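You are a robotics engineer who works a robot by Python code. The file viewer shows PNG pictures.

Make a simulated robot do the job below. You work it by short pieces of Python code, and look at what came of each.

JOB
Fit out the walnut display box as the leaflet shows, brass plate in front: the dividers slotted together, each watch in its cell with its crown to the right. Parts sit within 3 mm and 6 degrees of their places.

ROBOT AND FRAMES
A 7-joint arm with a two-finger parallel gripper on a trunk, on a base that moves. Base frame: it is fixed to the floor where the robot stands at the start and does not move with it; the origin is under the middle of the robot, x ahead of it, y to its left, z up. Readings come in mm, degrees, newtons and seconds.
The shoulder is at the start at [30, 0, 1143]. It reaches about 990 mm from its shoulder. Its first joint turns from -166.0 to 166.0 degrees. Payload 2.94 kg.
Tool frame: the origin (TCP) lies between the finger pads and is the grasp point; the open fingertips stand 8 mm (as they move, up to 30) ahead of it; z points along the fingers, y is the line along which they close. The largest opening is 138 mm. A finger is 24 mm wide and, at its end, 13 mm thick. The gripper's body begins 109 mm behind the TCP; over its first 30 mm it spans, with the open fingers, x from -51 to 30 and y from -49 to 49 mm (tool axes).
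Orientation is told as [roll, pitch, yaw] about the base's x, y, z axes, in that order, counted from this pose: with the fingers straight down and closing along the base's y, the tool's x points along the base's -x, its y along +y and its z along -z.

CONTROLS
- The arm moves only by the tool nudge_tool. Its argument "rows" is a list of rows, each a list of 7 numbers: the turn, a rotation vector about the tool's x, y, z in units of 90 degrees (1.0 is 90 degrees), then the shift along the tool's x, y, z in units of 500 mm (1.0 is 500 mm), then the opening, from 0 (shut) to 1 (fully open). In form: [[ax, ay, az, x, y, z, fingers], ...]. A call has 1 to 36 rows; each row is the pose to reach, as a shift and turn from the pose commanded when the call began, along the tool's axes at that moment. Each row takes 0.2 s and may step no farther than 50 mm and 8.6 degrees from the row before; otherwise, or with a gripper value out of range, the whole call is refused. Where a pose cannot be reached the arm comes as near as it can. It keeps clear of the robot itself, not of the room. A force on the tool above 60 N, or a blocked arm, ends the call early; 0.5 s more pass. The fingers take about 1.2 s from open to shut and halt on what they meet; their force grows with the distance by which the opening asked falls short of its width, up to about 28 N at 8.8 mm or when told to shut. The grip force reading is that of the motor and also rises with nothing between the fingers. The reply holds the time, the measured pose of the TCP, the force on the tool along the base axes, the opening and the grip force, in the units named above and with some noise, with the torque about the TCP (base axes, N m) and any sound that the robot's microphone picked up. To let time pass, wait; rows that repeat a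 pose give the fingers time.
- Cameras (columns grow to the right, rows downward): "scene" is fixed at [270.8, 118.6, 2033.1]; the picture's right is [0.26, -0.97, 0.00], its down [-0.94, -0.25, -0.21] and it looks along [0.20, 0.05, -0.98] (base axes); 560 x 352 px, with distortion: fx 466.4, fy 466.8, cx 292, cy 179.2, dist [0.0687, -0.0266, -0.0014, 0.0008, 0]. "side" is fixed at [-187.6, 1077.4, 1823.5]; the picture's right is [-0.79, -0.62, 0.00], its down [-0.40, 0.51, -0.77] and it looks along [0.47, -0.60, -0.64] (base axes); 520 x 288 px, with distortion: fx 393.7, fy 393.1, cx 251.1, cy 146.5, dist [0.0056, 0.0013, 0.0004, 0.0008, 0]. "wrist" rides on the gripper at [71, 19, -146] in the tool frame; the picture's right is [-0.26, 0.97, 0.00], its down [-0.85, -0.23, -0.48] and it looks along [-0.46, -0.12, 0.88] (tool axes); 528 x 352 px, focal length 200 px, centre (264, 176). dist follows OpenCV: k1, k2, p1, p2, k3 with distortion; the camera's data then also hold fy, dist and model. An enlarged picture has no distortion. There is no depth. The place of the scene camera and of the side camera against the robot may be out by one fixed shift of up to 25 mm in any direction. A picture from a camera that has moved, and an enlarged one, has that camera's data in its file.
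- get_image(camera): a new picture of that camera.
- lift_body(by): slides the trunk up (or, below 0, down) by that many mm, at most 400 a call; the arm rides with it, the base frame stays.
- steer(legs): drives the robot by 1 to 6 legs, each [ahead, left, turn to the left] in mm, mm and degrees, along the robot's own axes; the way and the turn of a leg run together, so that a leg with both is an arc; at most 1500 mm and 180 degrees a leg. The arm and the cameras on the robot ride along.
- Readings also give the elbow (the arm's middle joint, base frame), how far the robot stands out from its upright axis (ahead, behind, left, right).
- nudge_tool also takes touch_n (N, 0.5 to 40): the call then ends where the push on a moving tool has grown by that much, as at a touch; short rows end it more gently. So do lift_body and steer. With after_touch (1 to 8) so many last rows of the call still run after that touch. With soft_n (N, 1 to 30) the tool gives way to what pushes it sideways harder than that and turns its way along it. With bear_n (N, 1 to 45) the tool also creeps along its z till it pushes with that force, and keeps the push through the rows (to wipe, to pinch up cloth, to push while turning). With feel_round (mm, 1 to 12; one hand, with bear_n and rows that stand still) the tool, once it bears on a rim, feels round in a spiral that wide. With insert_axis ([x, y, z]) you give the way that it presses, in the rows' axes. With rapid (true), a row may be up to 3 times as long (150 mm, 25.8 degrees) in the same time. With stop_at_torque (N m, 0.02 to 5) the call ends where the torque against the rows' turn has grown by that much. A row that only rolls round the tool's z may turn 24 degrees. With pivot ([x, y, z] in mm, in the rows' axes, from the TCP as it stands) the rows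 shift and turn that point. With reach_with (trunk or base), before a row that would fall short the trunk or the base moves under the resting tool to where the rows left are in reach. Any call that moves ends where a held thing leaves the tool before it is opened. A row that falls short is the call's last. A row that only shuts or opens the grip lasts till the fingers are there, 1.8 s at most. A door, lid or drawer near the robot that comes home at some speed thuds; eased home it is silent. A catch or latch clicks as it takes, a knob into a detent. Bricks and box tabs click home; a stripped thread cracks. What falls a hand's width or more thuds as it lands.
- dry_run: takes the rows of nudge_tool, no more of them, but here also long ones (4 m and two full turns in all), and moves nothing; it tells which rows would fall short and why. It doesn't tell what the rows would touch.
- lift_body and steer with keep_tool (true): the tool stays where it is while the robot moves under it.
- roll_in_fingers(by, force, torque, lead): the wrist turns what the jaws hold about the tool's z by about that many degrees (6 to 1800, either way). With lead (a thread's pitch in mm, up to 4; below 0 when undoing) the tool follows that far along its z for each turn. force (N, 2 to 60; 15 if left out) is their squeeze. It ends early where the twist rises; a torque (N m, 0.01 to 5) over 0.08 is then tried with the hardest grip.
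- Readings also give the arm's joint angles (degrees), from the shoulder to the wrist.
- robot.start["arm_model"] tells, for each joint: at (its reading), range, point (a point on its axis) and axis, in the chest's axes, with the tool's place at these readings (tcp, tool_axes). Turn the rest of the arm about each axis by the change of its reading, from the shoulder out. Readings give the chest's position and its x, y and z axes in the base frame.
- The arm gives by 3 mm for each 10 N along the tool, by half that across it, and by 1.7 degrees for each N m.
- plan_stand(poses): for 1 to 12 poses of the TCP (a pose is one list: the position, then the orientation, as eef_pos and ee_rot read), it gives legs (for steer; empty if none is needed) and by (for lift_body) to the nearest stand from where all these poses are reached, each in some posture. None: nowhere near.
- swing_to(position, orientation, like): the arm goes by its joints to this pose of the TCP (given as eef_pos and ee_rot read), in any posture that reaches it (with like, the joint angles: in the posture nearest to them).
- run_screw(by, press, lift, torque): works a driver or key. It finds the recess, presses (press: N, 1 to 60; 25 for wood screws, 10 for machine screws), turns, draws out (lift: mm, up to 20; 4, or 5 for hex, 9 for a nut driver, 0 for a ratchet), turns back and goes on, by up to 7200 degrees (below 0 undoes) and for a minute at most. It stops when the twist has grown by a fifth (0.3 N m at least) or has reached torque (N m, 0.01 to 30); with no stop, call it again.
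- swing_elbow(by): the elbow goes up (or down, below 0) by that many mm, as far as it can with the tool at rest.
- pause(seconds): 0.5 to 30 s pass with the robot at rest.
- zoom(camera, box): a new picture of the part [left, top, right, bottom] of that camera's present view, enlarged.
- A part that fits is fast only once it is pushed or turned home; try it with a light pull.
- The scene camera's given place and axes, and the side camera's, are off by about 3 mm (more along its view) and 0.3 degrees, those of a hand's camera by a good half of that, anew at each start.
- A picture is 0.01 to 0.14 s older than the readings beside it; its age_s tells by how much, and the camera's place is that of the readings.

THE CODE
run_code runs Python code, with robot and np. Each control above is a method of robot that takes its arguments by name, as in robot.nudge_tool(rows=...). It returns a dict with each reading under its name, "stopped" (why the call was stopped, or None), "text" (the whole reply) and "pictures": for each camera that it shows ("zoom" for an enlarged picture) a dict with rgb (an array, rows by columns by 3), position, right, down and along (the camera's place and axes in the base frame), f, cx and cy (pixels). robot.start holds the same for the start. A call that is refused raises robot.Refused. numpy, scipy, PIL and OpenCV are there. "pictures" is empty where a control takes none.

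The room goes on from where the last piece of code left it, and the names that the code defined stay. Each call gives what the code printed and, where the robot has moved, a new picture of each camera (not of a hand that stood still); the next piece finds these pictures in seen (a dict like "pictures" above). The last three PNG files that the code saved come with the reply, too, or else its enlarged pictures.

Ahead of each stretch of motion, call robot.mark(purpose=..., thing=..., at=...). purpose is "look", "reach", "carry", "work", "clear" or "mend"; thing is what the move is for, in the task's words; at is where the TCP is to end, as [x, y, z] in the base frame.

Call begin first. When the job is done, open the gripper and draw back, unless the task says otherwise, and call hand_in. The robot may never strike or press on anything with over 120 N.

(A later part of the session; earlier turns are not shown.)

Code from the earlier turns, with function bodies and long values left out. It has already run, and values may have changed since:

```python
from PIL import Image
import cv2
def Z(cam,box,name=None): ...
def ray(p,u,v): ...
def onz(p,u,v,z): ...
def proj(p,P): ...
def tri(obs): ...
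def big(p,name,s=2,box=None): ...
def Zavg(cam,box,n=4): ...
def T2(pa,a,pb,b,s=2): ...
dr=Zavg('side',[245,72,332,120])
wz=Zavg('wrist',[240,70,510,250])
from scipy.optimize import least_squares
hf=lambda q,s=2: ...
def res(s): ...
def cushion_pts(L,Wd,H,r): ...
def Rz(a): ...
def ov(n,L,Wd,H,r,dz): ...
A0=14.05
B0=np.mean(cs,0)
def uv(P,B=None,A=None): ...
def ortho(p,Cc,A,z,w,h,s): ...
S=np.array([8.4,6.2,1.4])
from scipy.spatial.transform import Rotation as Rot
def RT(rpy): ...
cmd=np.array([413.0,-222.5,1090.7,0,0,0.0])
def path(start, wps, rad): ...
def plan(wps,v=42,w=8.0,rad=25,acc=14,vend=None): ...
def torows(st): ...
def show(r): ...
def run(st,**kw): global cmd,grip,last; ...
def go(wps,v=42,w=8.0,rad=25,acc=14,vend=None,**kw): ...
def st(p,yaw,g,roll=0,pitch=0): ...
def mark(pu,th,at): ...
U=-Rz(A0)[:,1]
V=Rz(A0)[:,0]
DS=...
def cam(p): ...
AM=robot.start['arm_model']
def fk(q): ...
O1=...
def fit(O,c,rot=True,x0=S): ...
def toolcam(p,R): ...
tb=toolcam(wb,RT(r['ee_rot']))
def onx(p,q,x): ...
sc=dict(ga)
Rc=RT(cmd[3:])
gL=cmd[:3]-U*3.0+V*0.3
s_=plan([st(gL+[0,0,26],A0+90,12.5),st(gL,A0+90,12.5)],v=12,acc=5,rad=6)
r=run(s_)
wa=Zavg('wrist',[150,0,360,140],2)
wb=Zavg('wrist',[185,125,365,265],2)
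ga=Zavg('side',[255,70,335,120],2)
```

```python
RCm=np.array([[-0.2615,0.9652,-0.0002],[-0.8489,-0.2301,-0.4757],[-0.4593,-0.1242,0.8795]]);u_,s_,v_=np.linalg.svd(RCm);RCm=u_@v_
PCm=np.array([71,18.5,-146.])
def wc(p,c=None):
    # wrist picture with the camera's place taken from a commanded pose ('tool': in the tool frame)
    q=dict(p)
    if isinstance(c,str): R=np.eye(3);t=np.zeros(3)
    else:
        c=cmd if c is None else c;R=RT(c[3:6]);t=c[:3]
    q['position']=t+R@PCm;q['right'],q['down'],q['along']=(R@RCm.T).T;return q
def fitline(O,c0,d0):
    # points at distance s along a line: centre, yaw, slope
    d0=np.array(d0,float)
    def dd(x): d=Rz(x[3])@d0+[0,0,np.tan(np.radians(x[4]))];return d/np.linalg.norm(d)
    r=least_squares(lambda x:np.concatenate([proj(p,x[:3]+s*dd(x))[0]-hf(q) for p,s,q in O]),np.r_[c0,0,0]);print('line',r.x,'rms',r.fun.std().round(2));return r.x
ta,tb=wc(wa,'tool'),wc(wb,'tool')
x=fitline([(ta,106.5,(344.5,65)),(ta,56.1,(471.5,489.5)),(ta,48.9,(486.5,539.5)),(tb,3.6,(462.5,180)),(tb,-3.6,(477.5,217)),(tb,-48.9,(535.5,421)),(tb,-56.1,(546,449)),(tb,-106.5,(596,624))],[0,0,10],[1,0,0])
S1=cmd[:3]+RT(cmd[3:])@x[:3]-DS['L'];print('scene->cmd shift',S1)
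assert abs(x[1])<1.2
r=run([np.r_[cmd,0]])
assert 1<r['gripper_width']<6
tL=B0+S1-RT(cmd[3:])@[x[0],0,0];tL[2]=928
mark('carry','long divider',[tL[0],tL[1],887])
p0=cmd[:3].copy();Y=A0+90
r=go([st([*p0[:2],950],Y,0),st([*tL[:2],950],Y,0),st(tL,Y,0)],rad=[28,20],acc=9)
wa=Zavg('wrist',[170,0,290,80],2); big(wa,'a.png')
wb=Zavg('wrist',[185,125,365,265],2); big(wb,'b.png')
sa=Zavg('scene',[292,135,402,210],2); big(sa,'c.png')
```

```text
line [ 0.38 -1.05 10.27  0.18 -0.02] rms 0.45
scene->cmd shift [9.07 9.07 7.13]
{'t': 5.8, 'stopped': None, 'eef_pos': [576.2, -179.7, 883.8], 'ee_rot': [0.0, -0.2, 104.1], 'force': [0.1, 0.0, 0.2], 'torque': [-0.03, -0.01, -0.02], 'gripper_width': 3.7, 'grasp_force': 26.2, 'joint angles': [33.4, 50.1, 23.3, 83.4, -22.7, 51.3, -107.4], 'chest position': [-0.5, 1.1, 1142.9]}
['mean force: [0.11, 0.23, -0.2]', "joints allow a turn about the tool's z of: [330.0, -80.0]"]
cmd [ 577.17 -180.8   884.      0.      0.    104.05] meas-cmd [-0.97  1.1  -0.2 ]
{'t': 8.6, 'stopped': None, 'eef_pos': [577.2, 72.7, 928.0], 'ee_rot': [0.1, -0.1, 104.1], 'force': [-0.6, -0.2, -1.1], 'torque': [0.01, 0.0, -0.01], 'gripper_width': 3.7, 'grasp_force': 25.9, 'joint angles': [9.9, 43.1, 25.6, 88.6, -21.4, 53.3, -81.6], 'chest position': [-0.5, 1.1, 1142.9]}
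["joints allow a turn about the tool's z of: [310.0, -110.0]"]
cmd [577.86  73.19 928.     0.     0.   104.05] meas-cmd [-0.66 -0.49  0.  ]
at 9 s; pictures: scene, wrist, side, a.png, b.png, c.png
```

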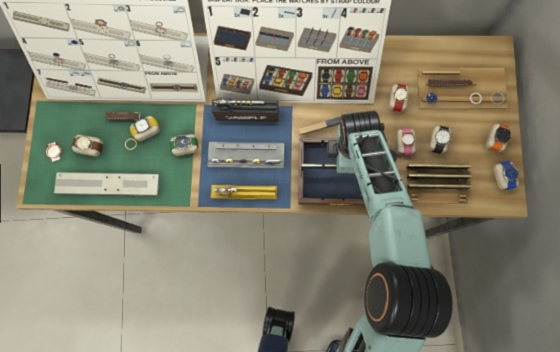

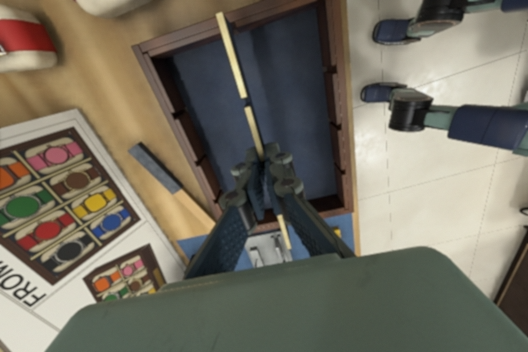

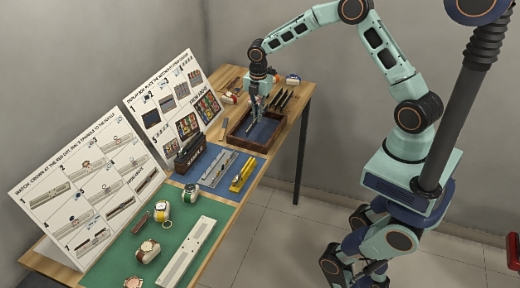

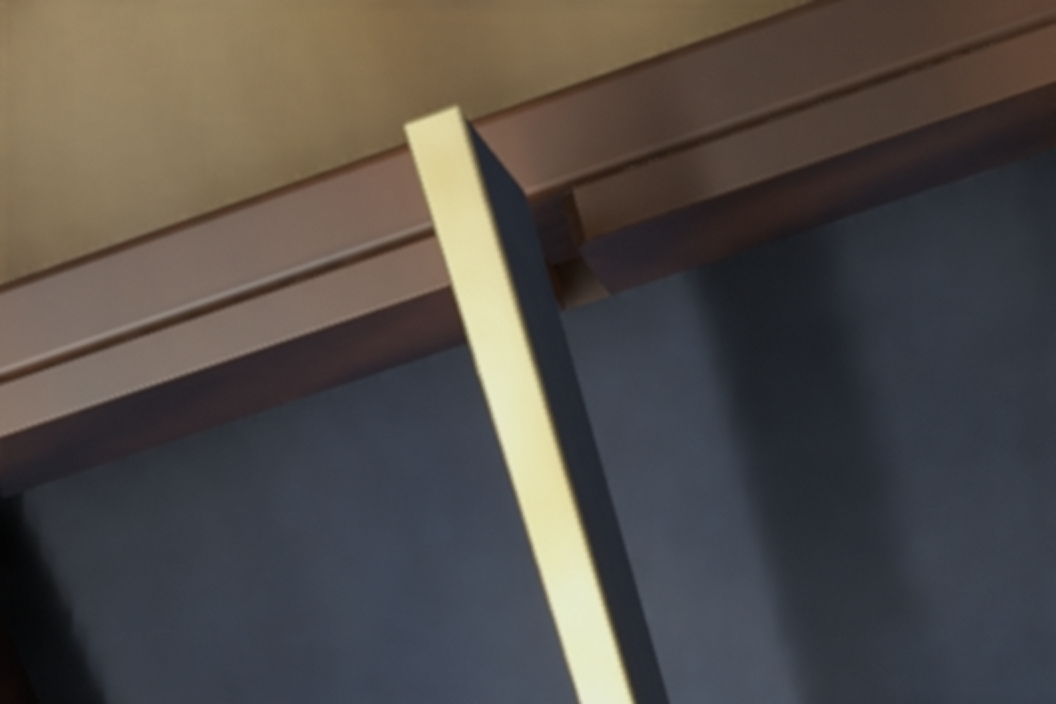

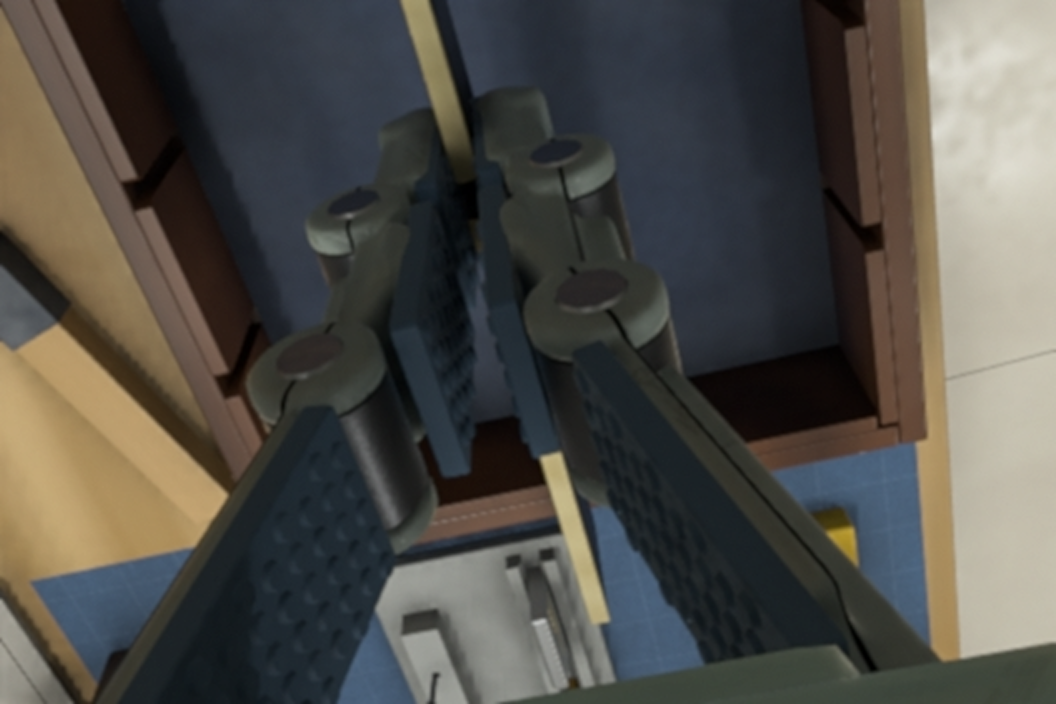

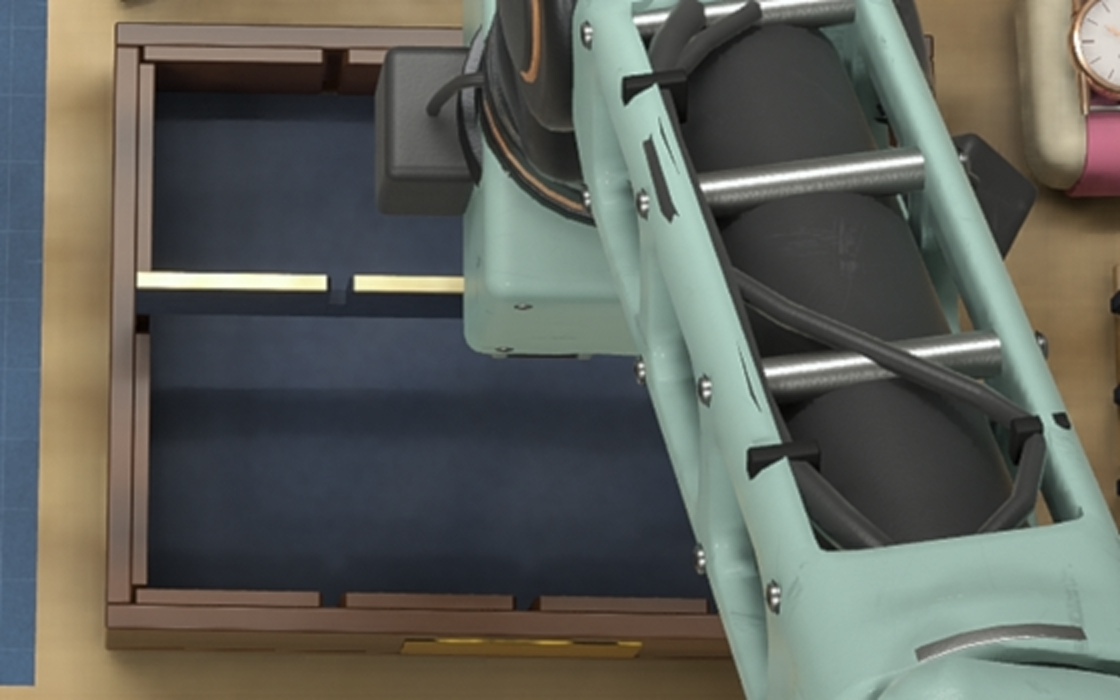

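```python
def tiles(camn,box,nx,ny):
    l,t,r_,b=box;w=(r_-l)/nx;h=(b-t)/ny;out=[]
    Wd,H={'wrist':(528,352),'scene':(560,352),'side':(520,288)}[camn]
    for i in range(nx):
        for j in range(ny): out.append(Z(camn,[max(0,int(l+i*w-2)),max(0,int(t+j*h-2)),min(Wd,int(l+(i+1)*w+3)),min(H,int(t+(j+1)*h+3))]))
    return out
def orthoM(ps,Cc,A,z,w,h,s):
    us=(np.arange(int(w*s))+0.5)/s-w/2;vs=h/2-(np.arange(int(h*s))+0.5)/s
    Ug,Vg=np.meshgrid(us,vs);R=Rz(A)
    P=np.array([Cc[0],Cc[1],z])+Vg.reshape(-1,1)*R[:,0]-Ug.reshape(-1,1)*R[:,1];im=np.zeros(Ug.shape+(3,),np.uint8)
    for p in ps:
        q=proj(p,P).astype(np.float32);a,b=q[:,0].reshape(Ug.shape),q[:,1].reshape(Ug.shape);H,Wd=p['rgb'].shape[:2]
        m=(a>1)&(a<Wd-2)&(b>1)&(b<H-2);im[m]=cv2.remap(p['rgb'],a,b,cv2.INTER_CUBIC)[m]
    return im
def gam(im,g=0.7): return (255*(im/255.)**g).astype(np.uint8)
TW=[wc(p) for p in tiles('wrist',[120,0,370,255],2,3)]
Bw=B0+S1
Image.fromarray(gam(orthoM(TW,Bw,A0,Bw[2],240,180,5))).save('a.png')
ta,tb=wc(wa),wc(wb)
wq=Z('wrist',[200,70,290,130]);big(wq,'b.png');tq=wc(wq)
ga=Zavg('side',[215,102,305,156],2);big(ga,'c.png')
for n,p,q,z in[('Lr top',ta,(431,115.5),928-10.27),('Ll top',tb,(599,622),928-10.27),('Lr bottom',ta,(524,193),928-40.27)]: print(n,uv(onz(p,*hf(q),z),Bw))
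for q in[(137.5,279.5),(327,282),(354,282.5),(462,284)]: print(uv(onz(sa,*hf(q),866.6+44)))
```

```text
Lr top [106.33   0.54 917.73]
Ll top [-106.      0.73  917.73]
Lr bottom [106.27  -1.53 887.73]
[-107.08    1.78  910.6 ]
[-56.82   2.02 910.6 ]
[-49.66   2.02 910.6 ]
[-21.02   2.13 910.6 ]
at 9 s; pictures: a.png, b.png, c.png
```

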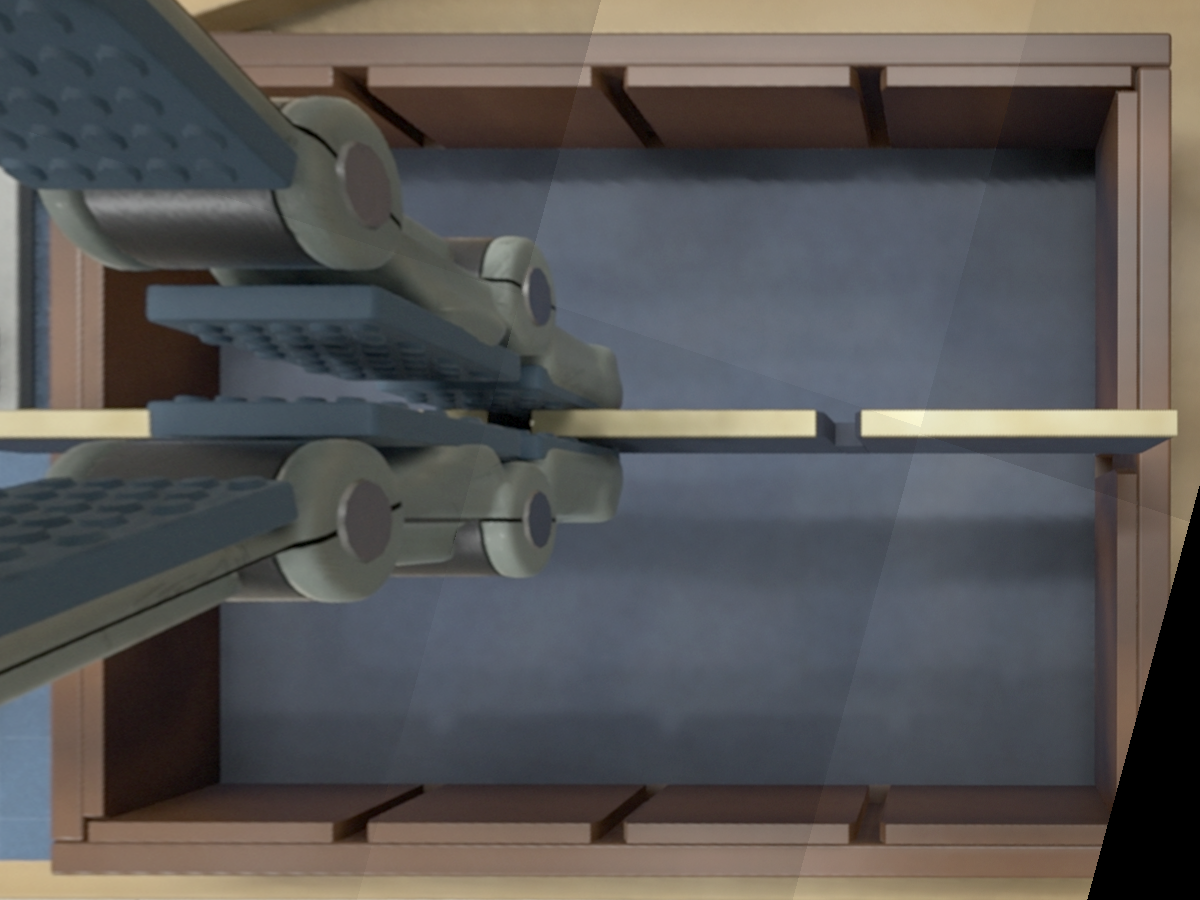

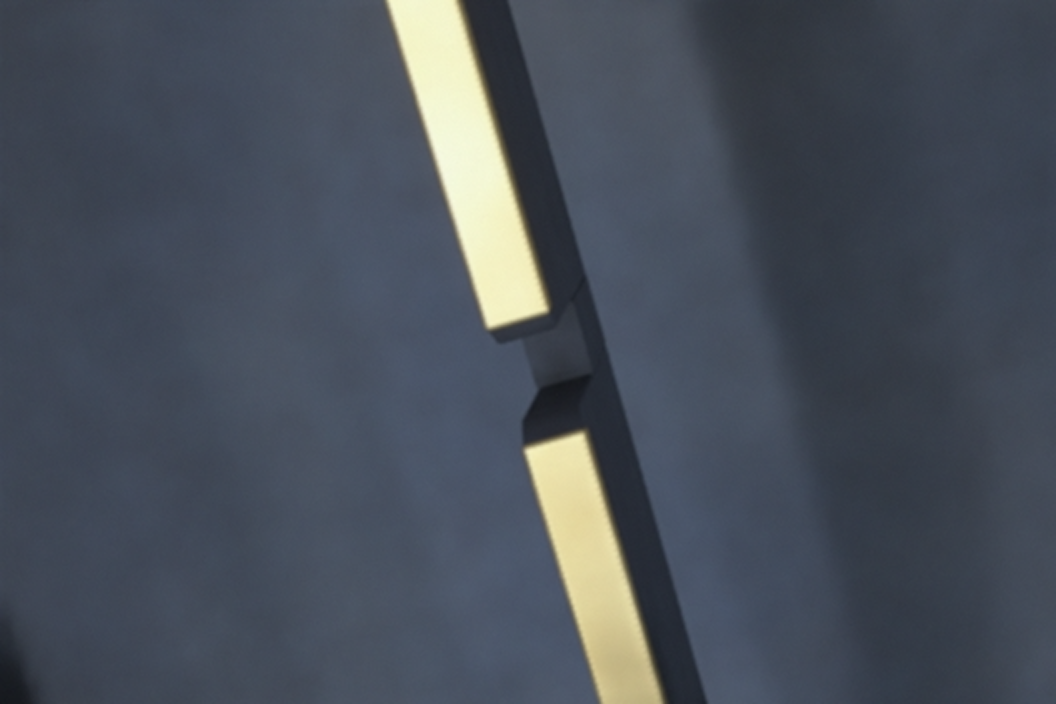

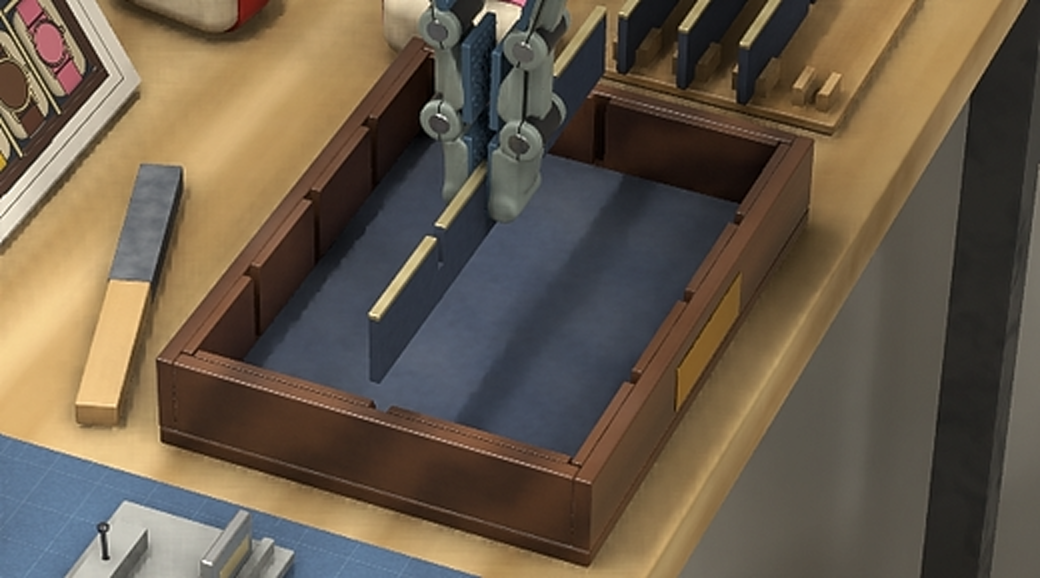

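```python
tL=cmd[:3]+U*0.75-V*1.35
Bw=B0+S1+U*0.9-V*0.7;Bw[2]=875.5
mark('carry','long divider',[tL[0],tL[1],884])
r=go([st([*tL[:2],923],Y,0),st([*tL[:2],881],Y,0)],v=4.5,acc=3,vend=0.8,rad=2,touch_n=4)
wa=Zavg('wrist',[170,0,290,80],2); big(wa,'a.png')
ga=Zavg('side',[215,102,305,156],2);big(ga,'b.png')
sa=Zavg('scene',[292,135,402,210],2); big(sa,'c.png')
```

```text
{'t': 11.2, 'stopped': "stopped in row 11: the force on the tool changed by as much as was asked; the commanded pose now lies on the row's line, as far along as the tool got", 'eef_pos': [575.1, 71.4, 891.0], 'ee_rot': [0.1, -0.2, 104.1], 'force': [0.3, 0.6, -0.5], 'torque': [-0.02, -0.02, -0.02], 'gripper_width': 3.7, 'grasp_force': 25.9, 'joint angles': [9.2, 46.3, 24.2, 89.8, -22.9, 49.0, -80.5], 'chest position': [-0.4, 1.1, 1142.9]}
["joints allow a turn about the tool's z of: [310.0, -110.0]", "stopped in row 11: the force on the tool changed by as much as was asked; the commanded pose now lies on the row's line, as far along as the tool got"]
cmd [576.74  72.13 890.93   0.     0.   104.05] meas-cmd [-1.64 -0.73  0.07]
at 11 s; pictures: scene, wrist, side, a.png, b.png, c.png
```

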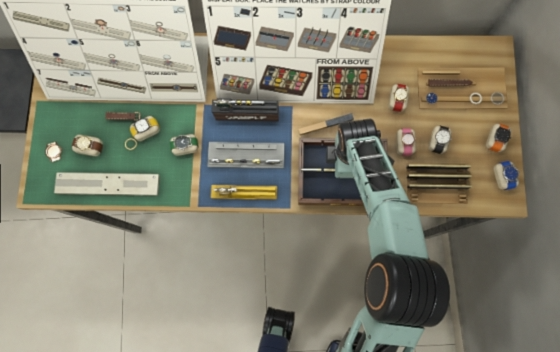

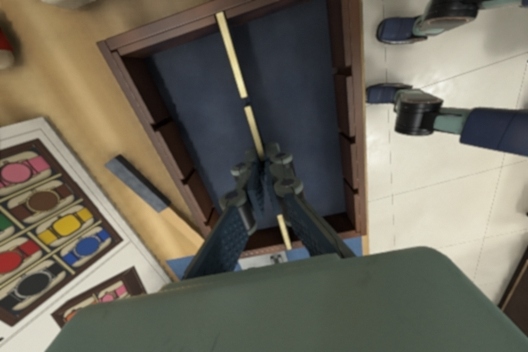

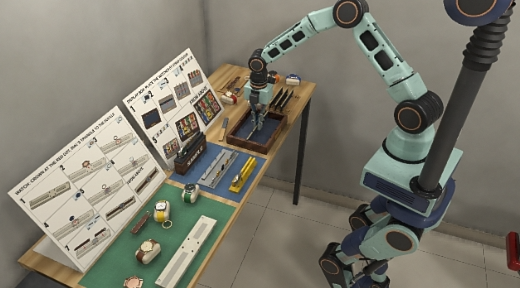

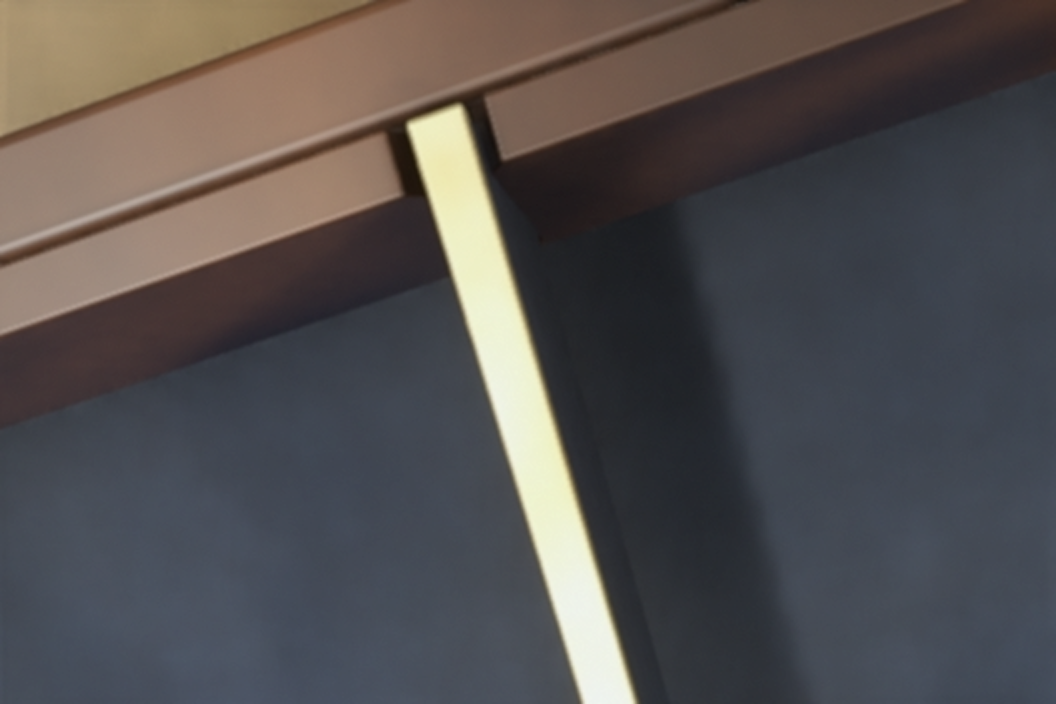

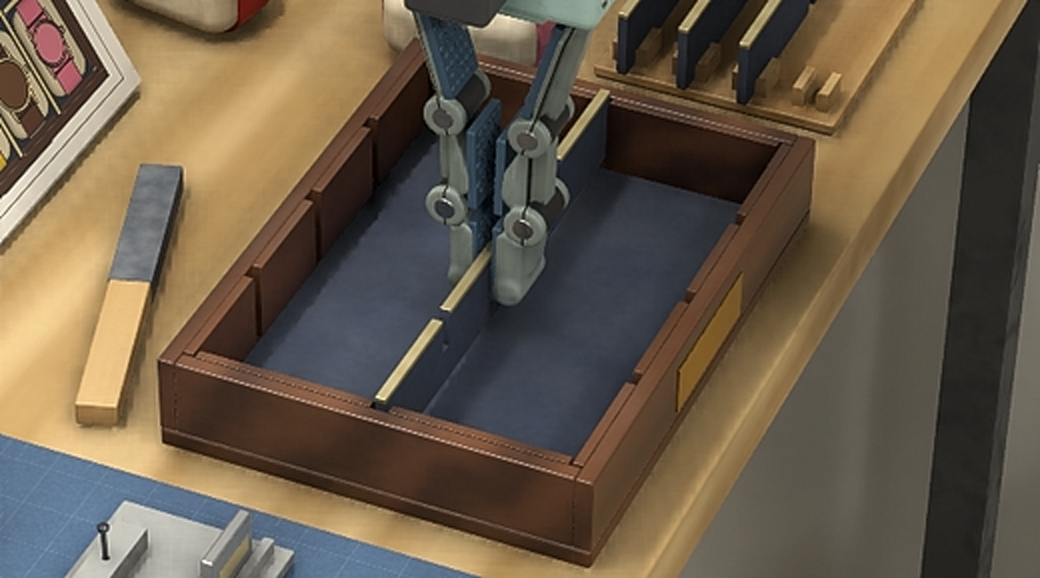

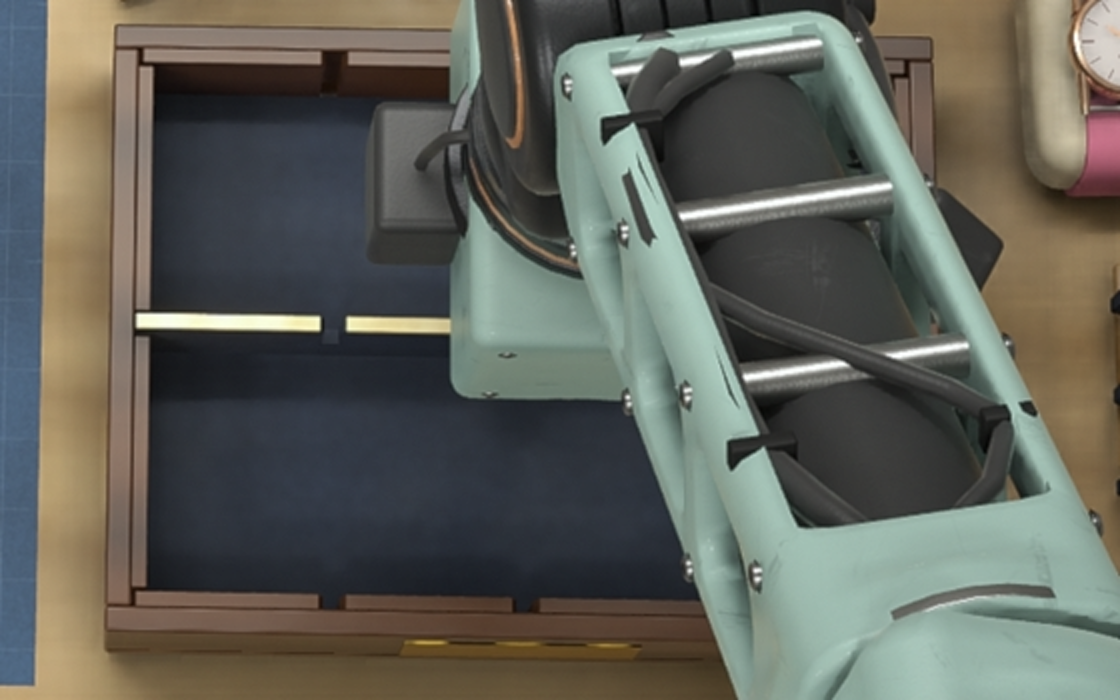

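```python
print(T2(sa,(136,320),ga,(381,400)),T2(sa,(321,323),ga,(437,321)))
mark('work','long divider',[cmd[0],cmd[1],885])
r=go([st([*cmd[:2],881],Y,0)],v=2,acc=2,touch_n=7)
wa=Zavg('wrist',[170,0,290,80],2); big(wa,'a.png')
ga=Zavg('side',[215,102,305,156],2);big(ga,'b.png')
sa=Zavg('scene',[292,135,402,210],2); big(sa,'c.png')
```

```text
(array([544.54, 168.38, 875.56]), [2.74, 2.74]) (array([557.18, 119.48, 875.2 ]), [2.95, 2.95])
{'t': 12.9, 'stopped': "stopped in row 5: the force on the tool changed by as much as was asked; the commanded pose now lies on the row's line, as far along as the tool got", 'eef_pos': [577.2, 72.3, 885.2], 'ee_rot': [0.0, -0.1, 104.1], 'force': [0.7, 0.8, 0.4], 'torque': [-0.11, -0.01, 0.01], 'gripper_width': 3.7, 'grasp_force': 26.1, 'joint angles': [8.9, 46.8, 23.9, 89.9, -23.2, 48.3, -80.3], 'chest position': [-0.5, 1.1, 1142.8]}
["joints allow a turn about the tool's z of: [310.0, -110.0]", "stopped in row 5: the force on the tool changed by as much as was asked; the commanded pose now lies on the row's line, as far along as the tool got"]
cmd [576.74  72.13 884.97   0.     0.   104.05] meas-cmd [0.46 0.17 0.23]
at 13 s; pictures: scene, wrist, side, a.png, b.png, c.png
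```

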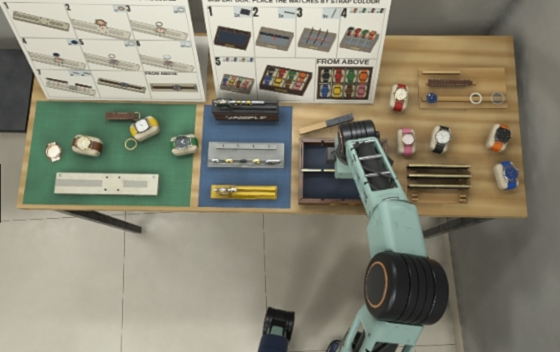

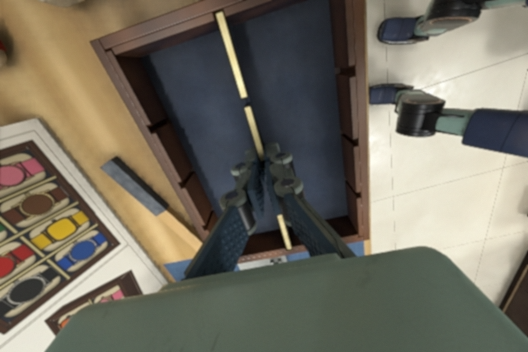

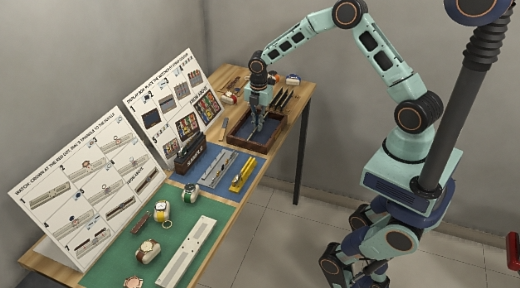

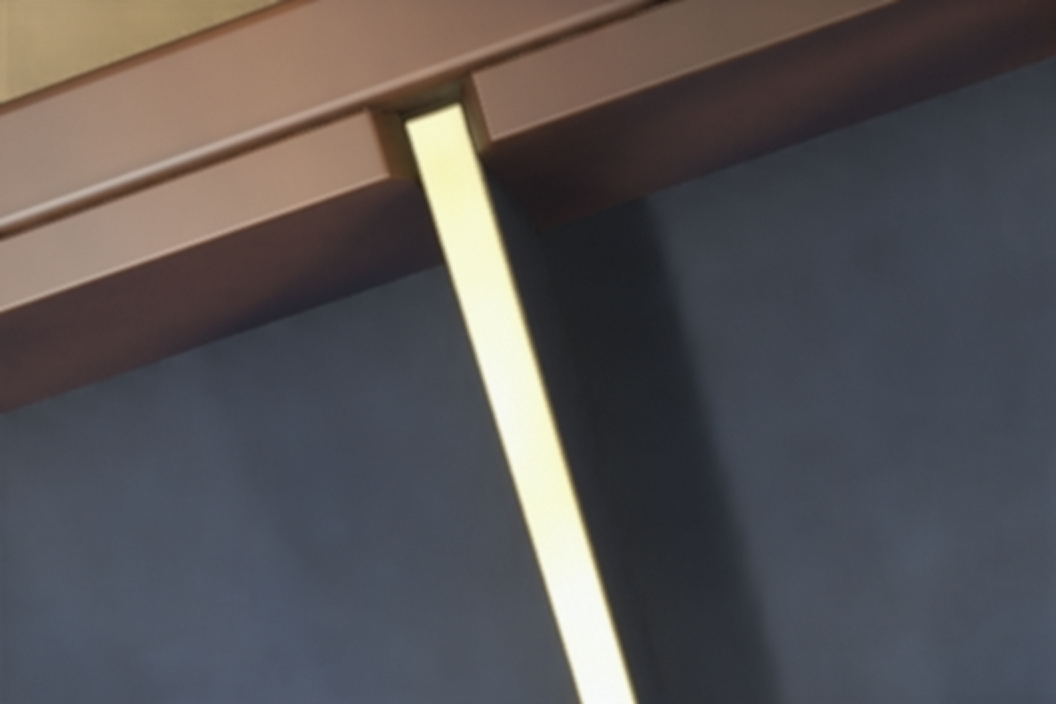

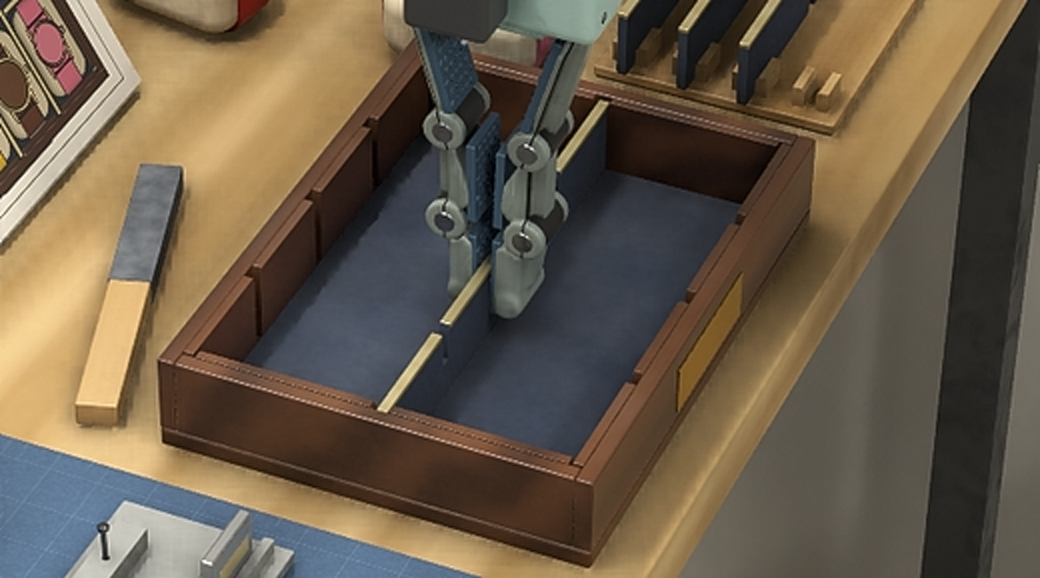

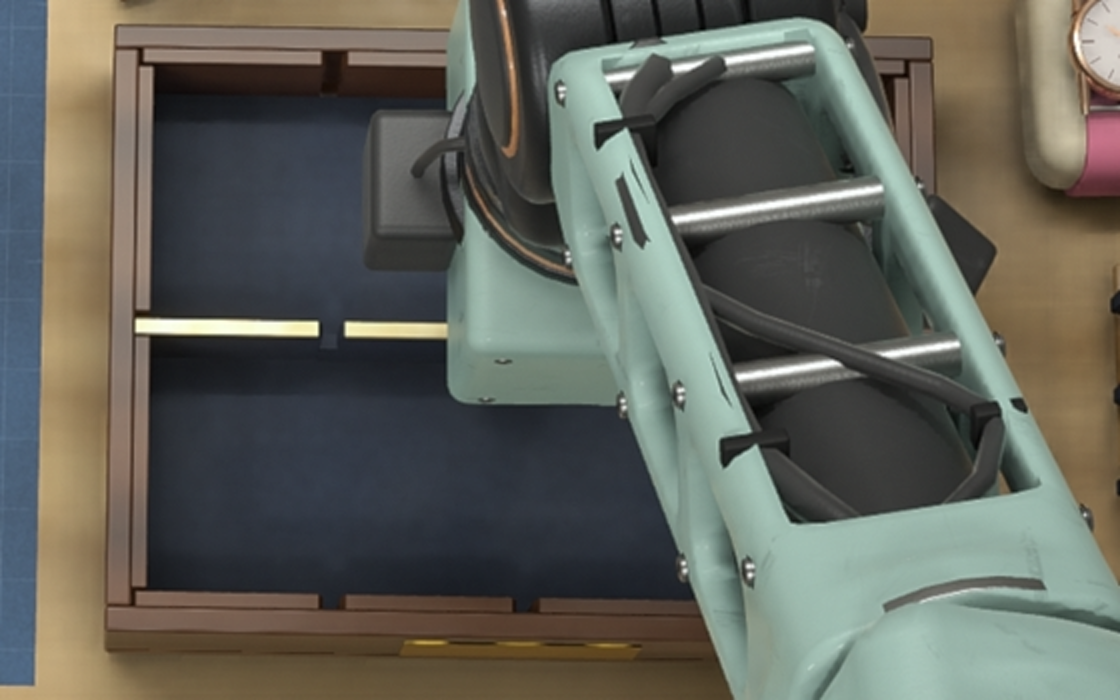

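```python
print(T2(sa,(319,328),ga,(435.5,335)),T2(sa,(344,329),ga,(446,323)))
def vert(p,q,X):
    o,d=ray(p,*hf(q));t=((X-o)[:2]@d[:2])/(d[:2]@d[:2]);return o+t*d
X=onz(dr,*hf((361,394)),866.6);print(X,vert(dr,(361,457),X))
wq=Zavg('wrist',[200,5,290,65],3);Image.fromarray(cv2.resize(gam(wq['rgb'],.45),None,fx=2,fy=2,interpolation=cv2.INTER_CUBIC)).save('a.png')
gq=Zavg('side',[240,106,285,131],3);Image.fromarray(cv2.resize(gam(gq['rgb'],.55),None,fx=2,fy=2,interpolation=cv2.INTER_CUBIC)).save('b.png')
TW=[wc(p) for p in tiles('wrist',[85,0,380,265],2,3)]
Image.fromarray(gam(orthoM(TW,cmd,A0,876,240,180,5),.55)).save('c.png')
```

```text
(array([557.43, 119.75, 868.67]), [3.13, 3.13]) (array([558.36, 112.88, 869.72]), [2.77, 2.77])
[ 607.16 -100.08  866.6 ] [ 606.26 -100.69  839.08]
at 13 s; pictures: a.png, b.png, c.png
```

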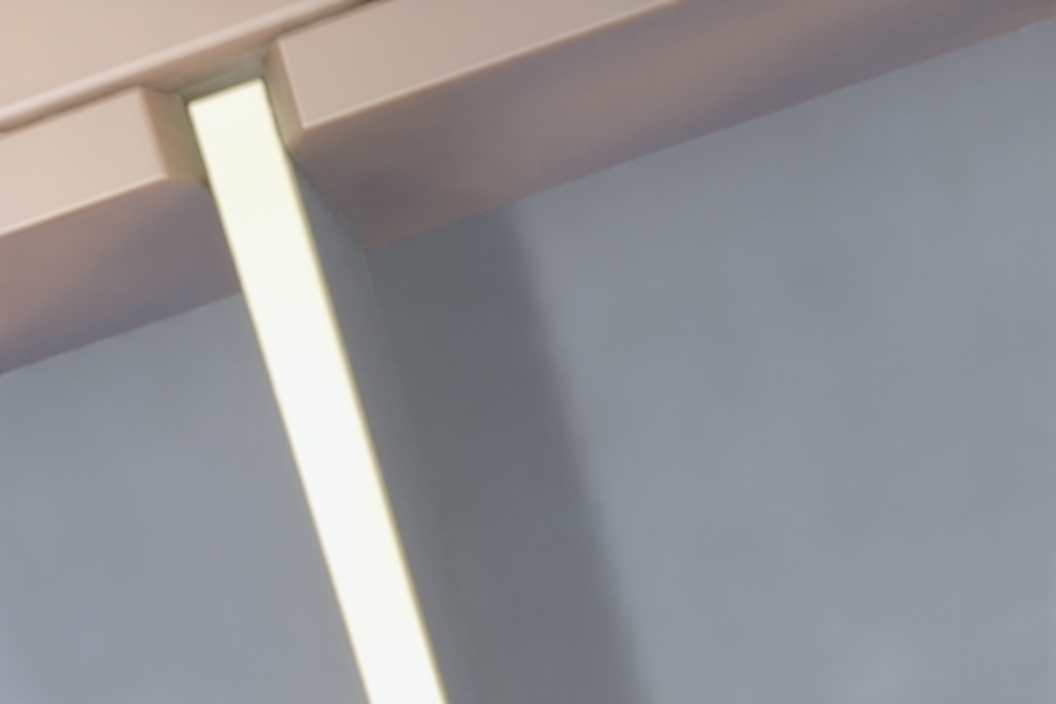

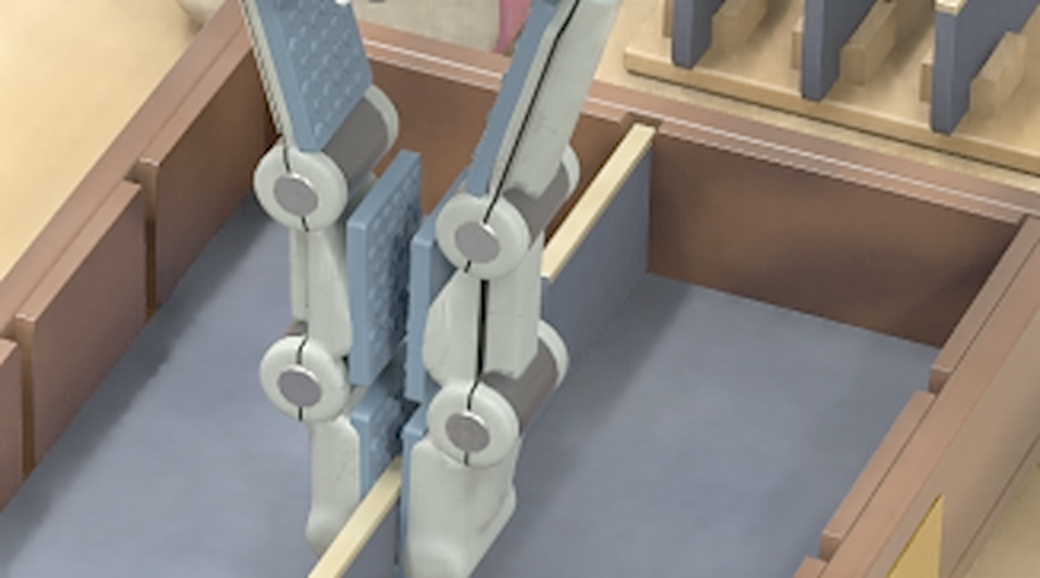

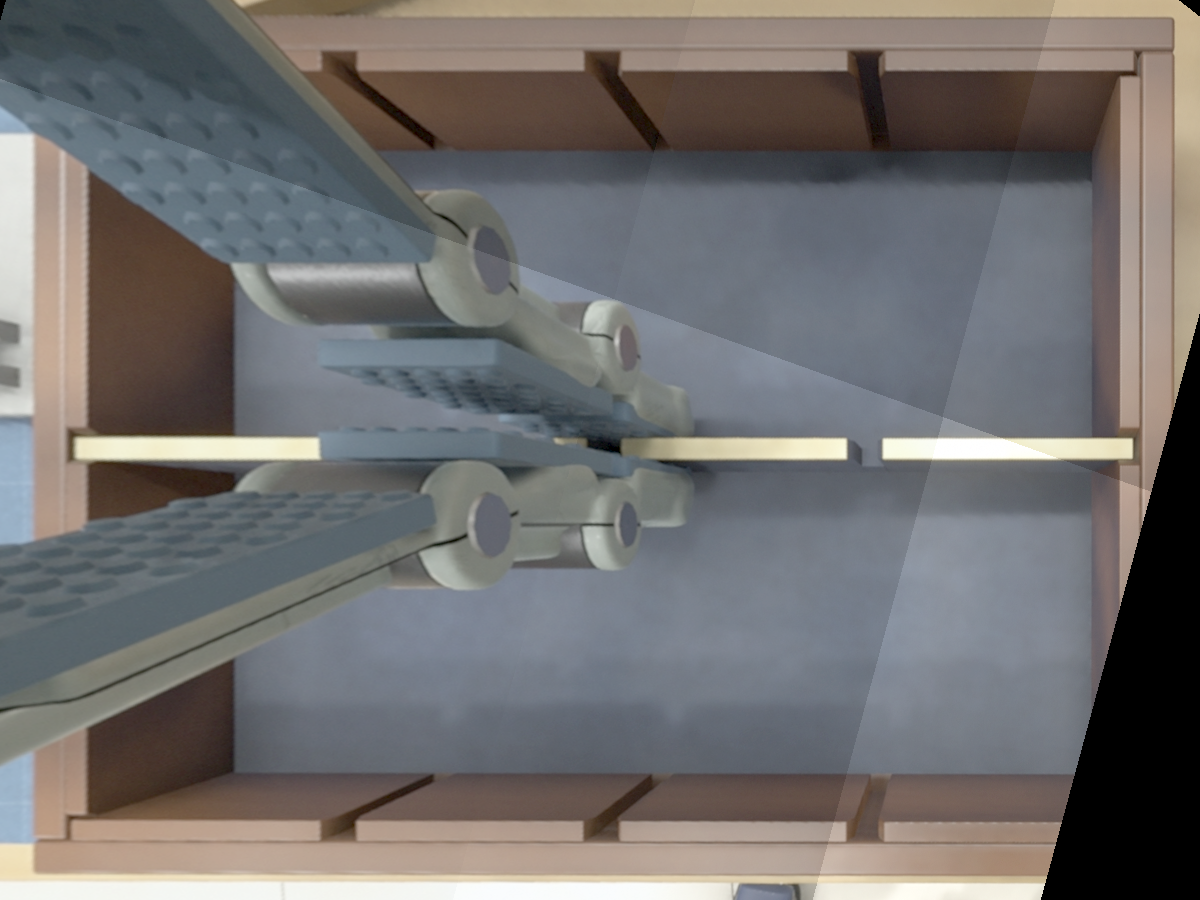

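```python
PCm=np.array([71,19.1,-146.]);S1=S1-0.6*V
Bw=cmd[:3]+U*0.6+V*0.0;Bw[2]=876.5
def release(name,g=13):
    mark('clear',name,cmd[:3]+[0,0,40]);return run([np.r_[cmd,g]])
def reach_short(k):
    g=DS[k]+S1-19*U;g[2]=884
    mark('reach','short divider',g);p0=cmd.copy()
    return go([st([*p0[:2],908],p0[5],13),st([*p0[:2],935],p0[5],13),st([*g[:2],935],Y,13),st([*g[:2],912],Y,13),st(g,Y,13)],rad=[0,25,25,0],acc=10,vend=4)
release('long divider')
r=reach_short('s1')
TW=[wc(p) for p in tiles('wrist',[150,0,330,265],1,3)]
Image.fromarray(gam(orthoM(TW,cmd,A0,873.7,240,100,5),.7)).save('a.png')
sa=Zavg('scene',[292,135,402,210],2);Image.fromarray(gam(orthoM([sa],B0,A0,871,240,180,5),.7)).save('b.png')
```

```text
{'t': 13.6, 'stopped': None, 'eef_pos': [575.8, 72.0, 884.2], 'ee_rot': [0.0, -0.1, 104.1], 'force': [0.1, -0.4, 0.1], 'torque': [0.02, 0.01, 0.02], 'gripper_width': 12.8, 'grasp_force': 0.0, 'joint angles': [8.9, 46.9, 23.8, 89.9, -23.2, 48.3, -80.2], 'chest position': [-0.5, 1.1, 1142.9]}
['mean force: [0.13, -0.09, 0.01]', "joints allow a turn about the tool's z of: [310.0, -110.0]"]
cmd [576.74  72.13 884.97   0.     0.   104.05] meas-cmd [-0.94 -0.13 -0.77]
{'t': 16.8, 'stopped': None, 'eef_pos': [597.6, -157.6, 883.1], 'ee_rot': [0.1, -0.2, 104.1], 'force': [0.2, 0.3, 0.2], 'torque': [-0.01, 0.03, 0.0], 'gripper_width': 12.8, 'grasp_force': 0.1, 'joint angles': [29.7, 51.9, 22.9, 79.5, -22.5, 53.2, -105.3], 'chest position': [-0.5, 1.1, 1142.9]}
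["joints allow a turn about the tool's z of: [320.0, -80.0]"]
cmd [ 598.53 -156.36  884.      0.      0.    104.05] meas-cmd [-0.93 -1.24 -0.9 ]
at 17 s; pictures: scene, wrist, side, a.png, b.png
```

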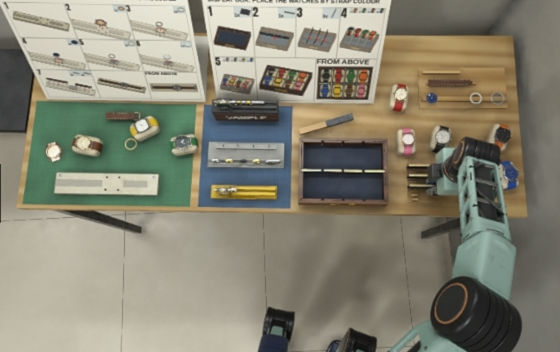

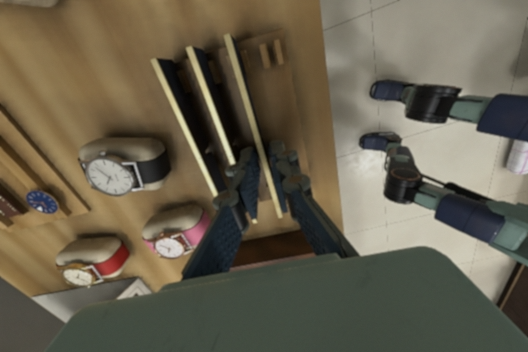

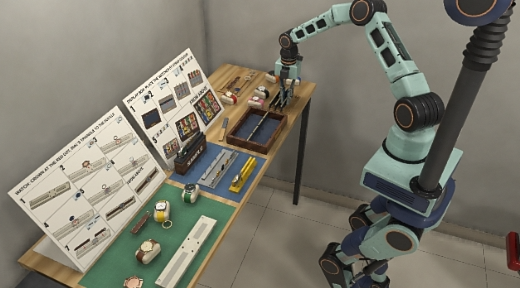

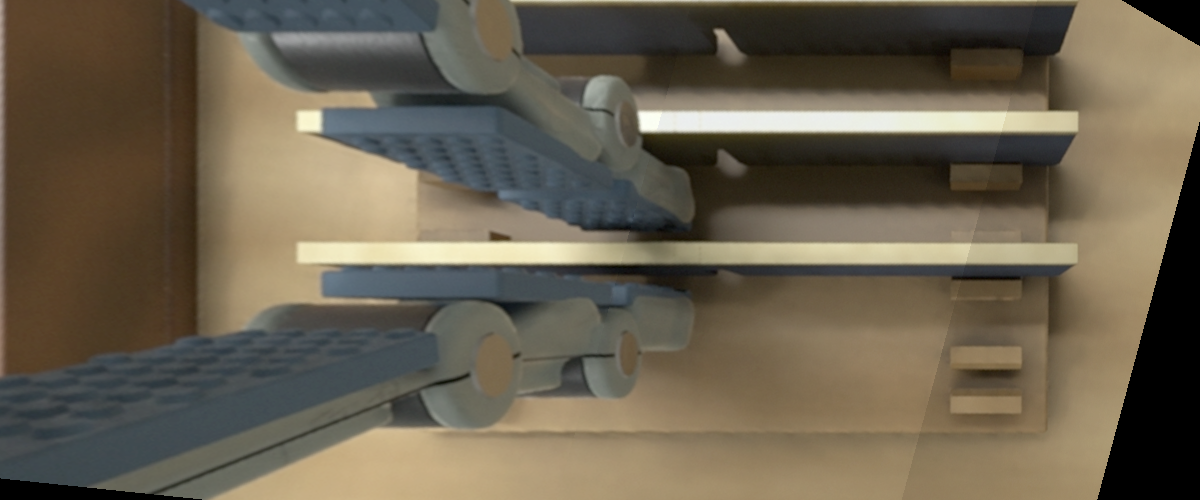

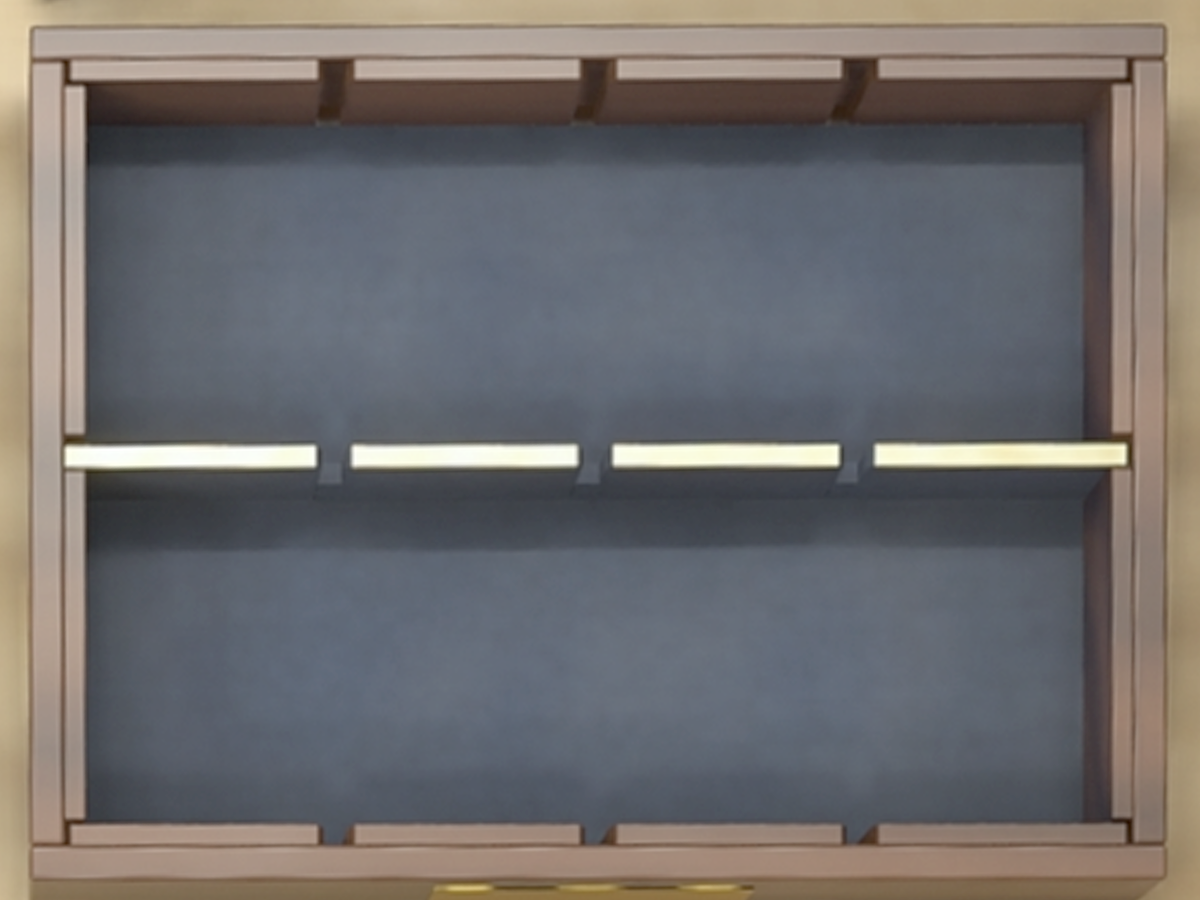

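```python
def carry_short(u,xo,d=np.zeros(3)):
    r=run([np.r_[cmd,0]]);assert 1<r['gripper_width']<6
    t=Bw+u*U+xo*V+d;t[2]=924;p0=cmd.copy()
    mark('carry','short divider',[t[0],t[1],885])
    return go([st([*p0[:2],922],Y,0),st([*p0[:2],950],Y,0),st([*t[:2],950],A0,0),st(t,A0,0)],rad=[0,26,22],acc=10,vend=6)
def look_short(u):
    global TW,sa,ga
    TW=[wc(p) for p in tiles('wrist',[150,10,340,250],2,3)]
    c=Bw+u*U
    a=gam(orthoM(TW,c,A0+90,876,220,50,5.5),.6);b=gam(orthoM(TW,c,A0+90,cmd[2]-10.3,220,50,5.5),.6)
    im=np.vstack([a,b]);Image.fromarray(im).save('a.png')
    sa=Zavg('scene',[292,135,402,210],2);Image.fromarray(gam(orthoM([sa],B0,A0,871,240,180,5),.7)).save('b.png')
    ga=Zavg('side',[215,102,305,156],2);big(ga,'c.png')
r=carry_short(-52.5,17.5);look_short(-52.5)
```

```text
{'t': 17.3, 'stopped': None, 'eef_pos': [598.4, -156.4, 883.8], 'ee_rot': [0.1, -0.2, 104.1], 'force': [-0.4, 0.1, 0.4], 'torque': [0.0, 0.04, -0.01], 'gripper_width': 3.9, 'grasp_force': 25.7, 'joint angles': [29.7, 51.8, 22.9, 79.4, -22.4, 53.3, -105.3], 'chest position': [-0.5, 1.1, 1142.9]}
['mean force: [-0.03, 0.13, -0.18]', "joints allow a turn about the tool's z of: [320.0, -80.0]"]
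cmd [ 598.53 -156.36  884.      0.      0.    104.05] meas-cmd [-0.13 -0.04 -0.2 ]
{'t': 21.3, 'stopped': None, 'eef_pos': [580.8, 126.1, 922.9], 'ee_rot': [0.3, -0.1, 14.2], 'force': [0.1, -0.2, -0.6], 'torque': [0.0, 0.01, 0.01], 'gripper_width': 3.9, 'grasp_force': 25.9, 'joint angles': [-9.0, 42.6, 5.6, 85.8, -4.4, 51.6, 1.7], 'chest position': [-0.4, 1.2, 1142.9]}
["joints allow a turn about the tool's z of: [210.0, -210.0]"]
cmd [581.11 126.73 924.     0.     0.    14.05] meas-cmd [-0.31 -0.63 -1.1 ]
at 21 s; pictures: scene, wrist, side, a.png, b.png, c.png
```

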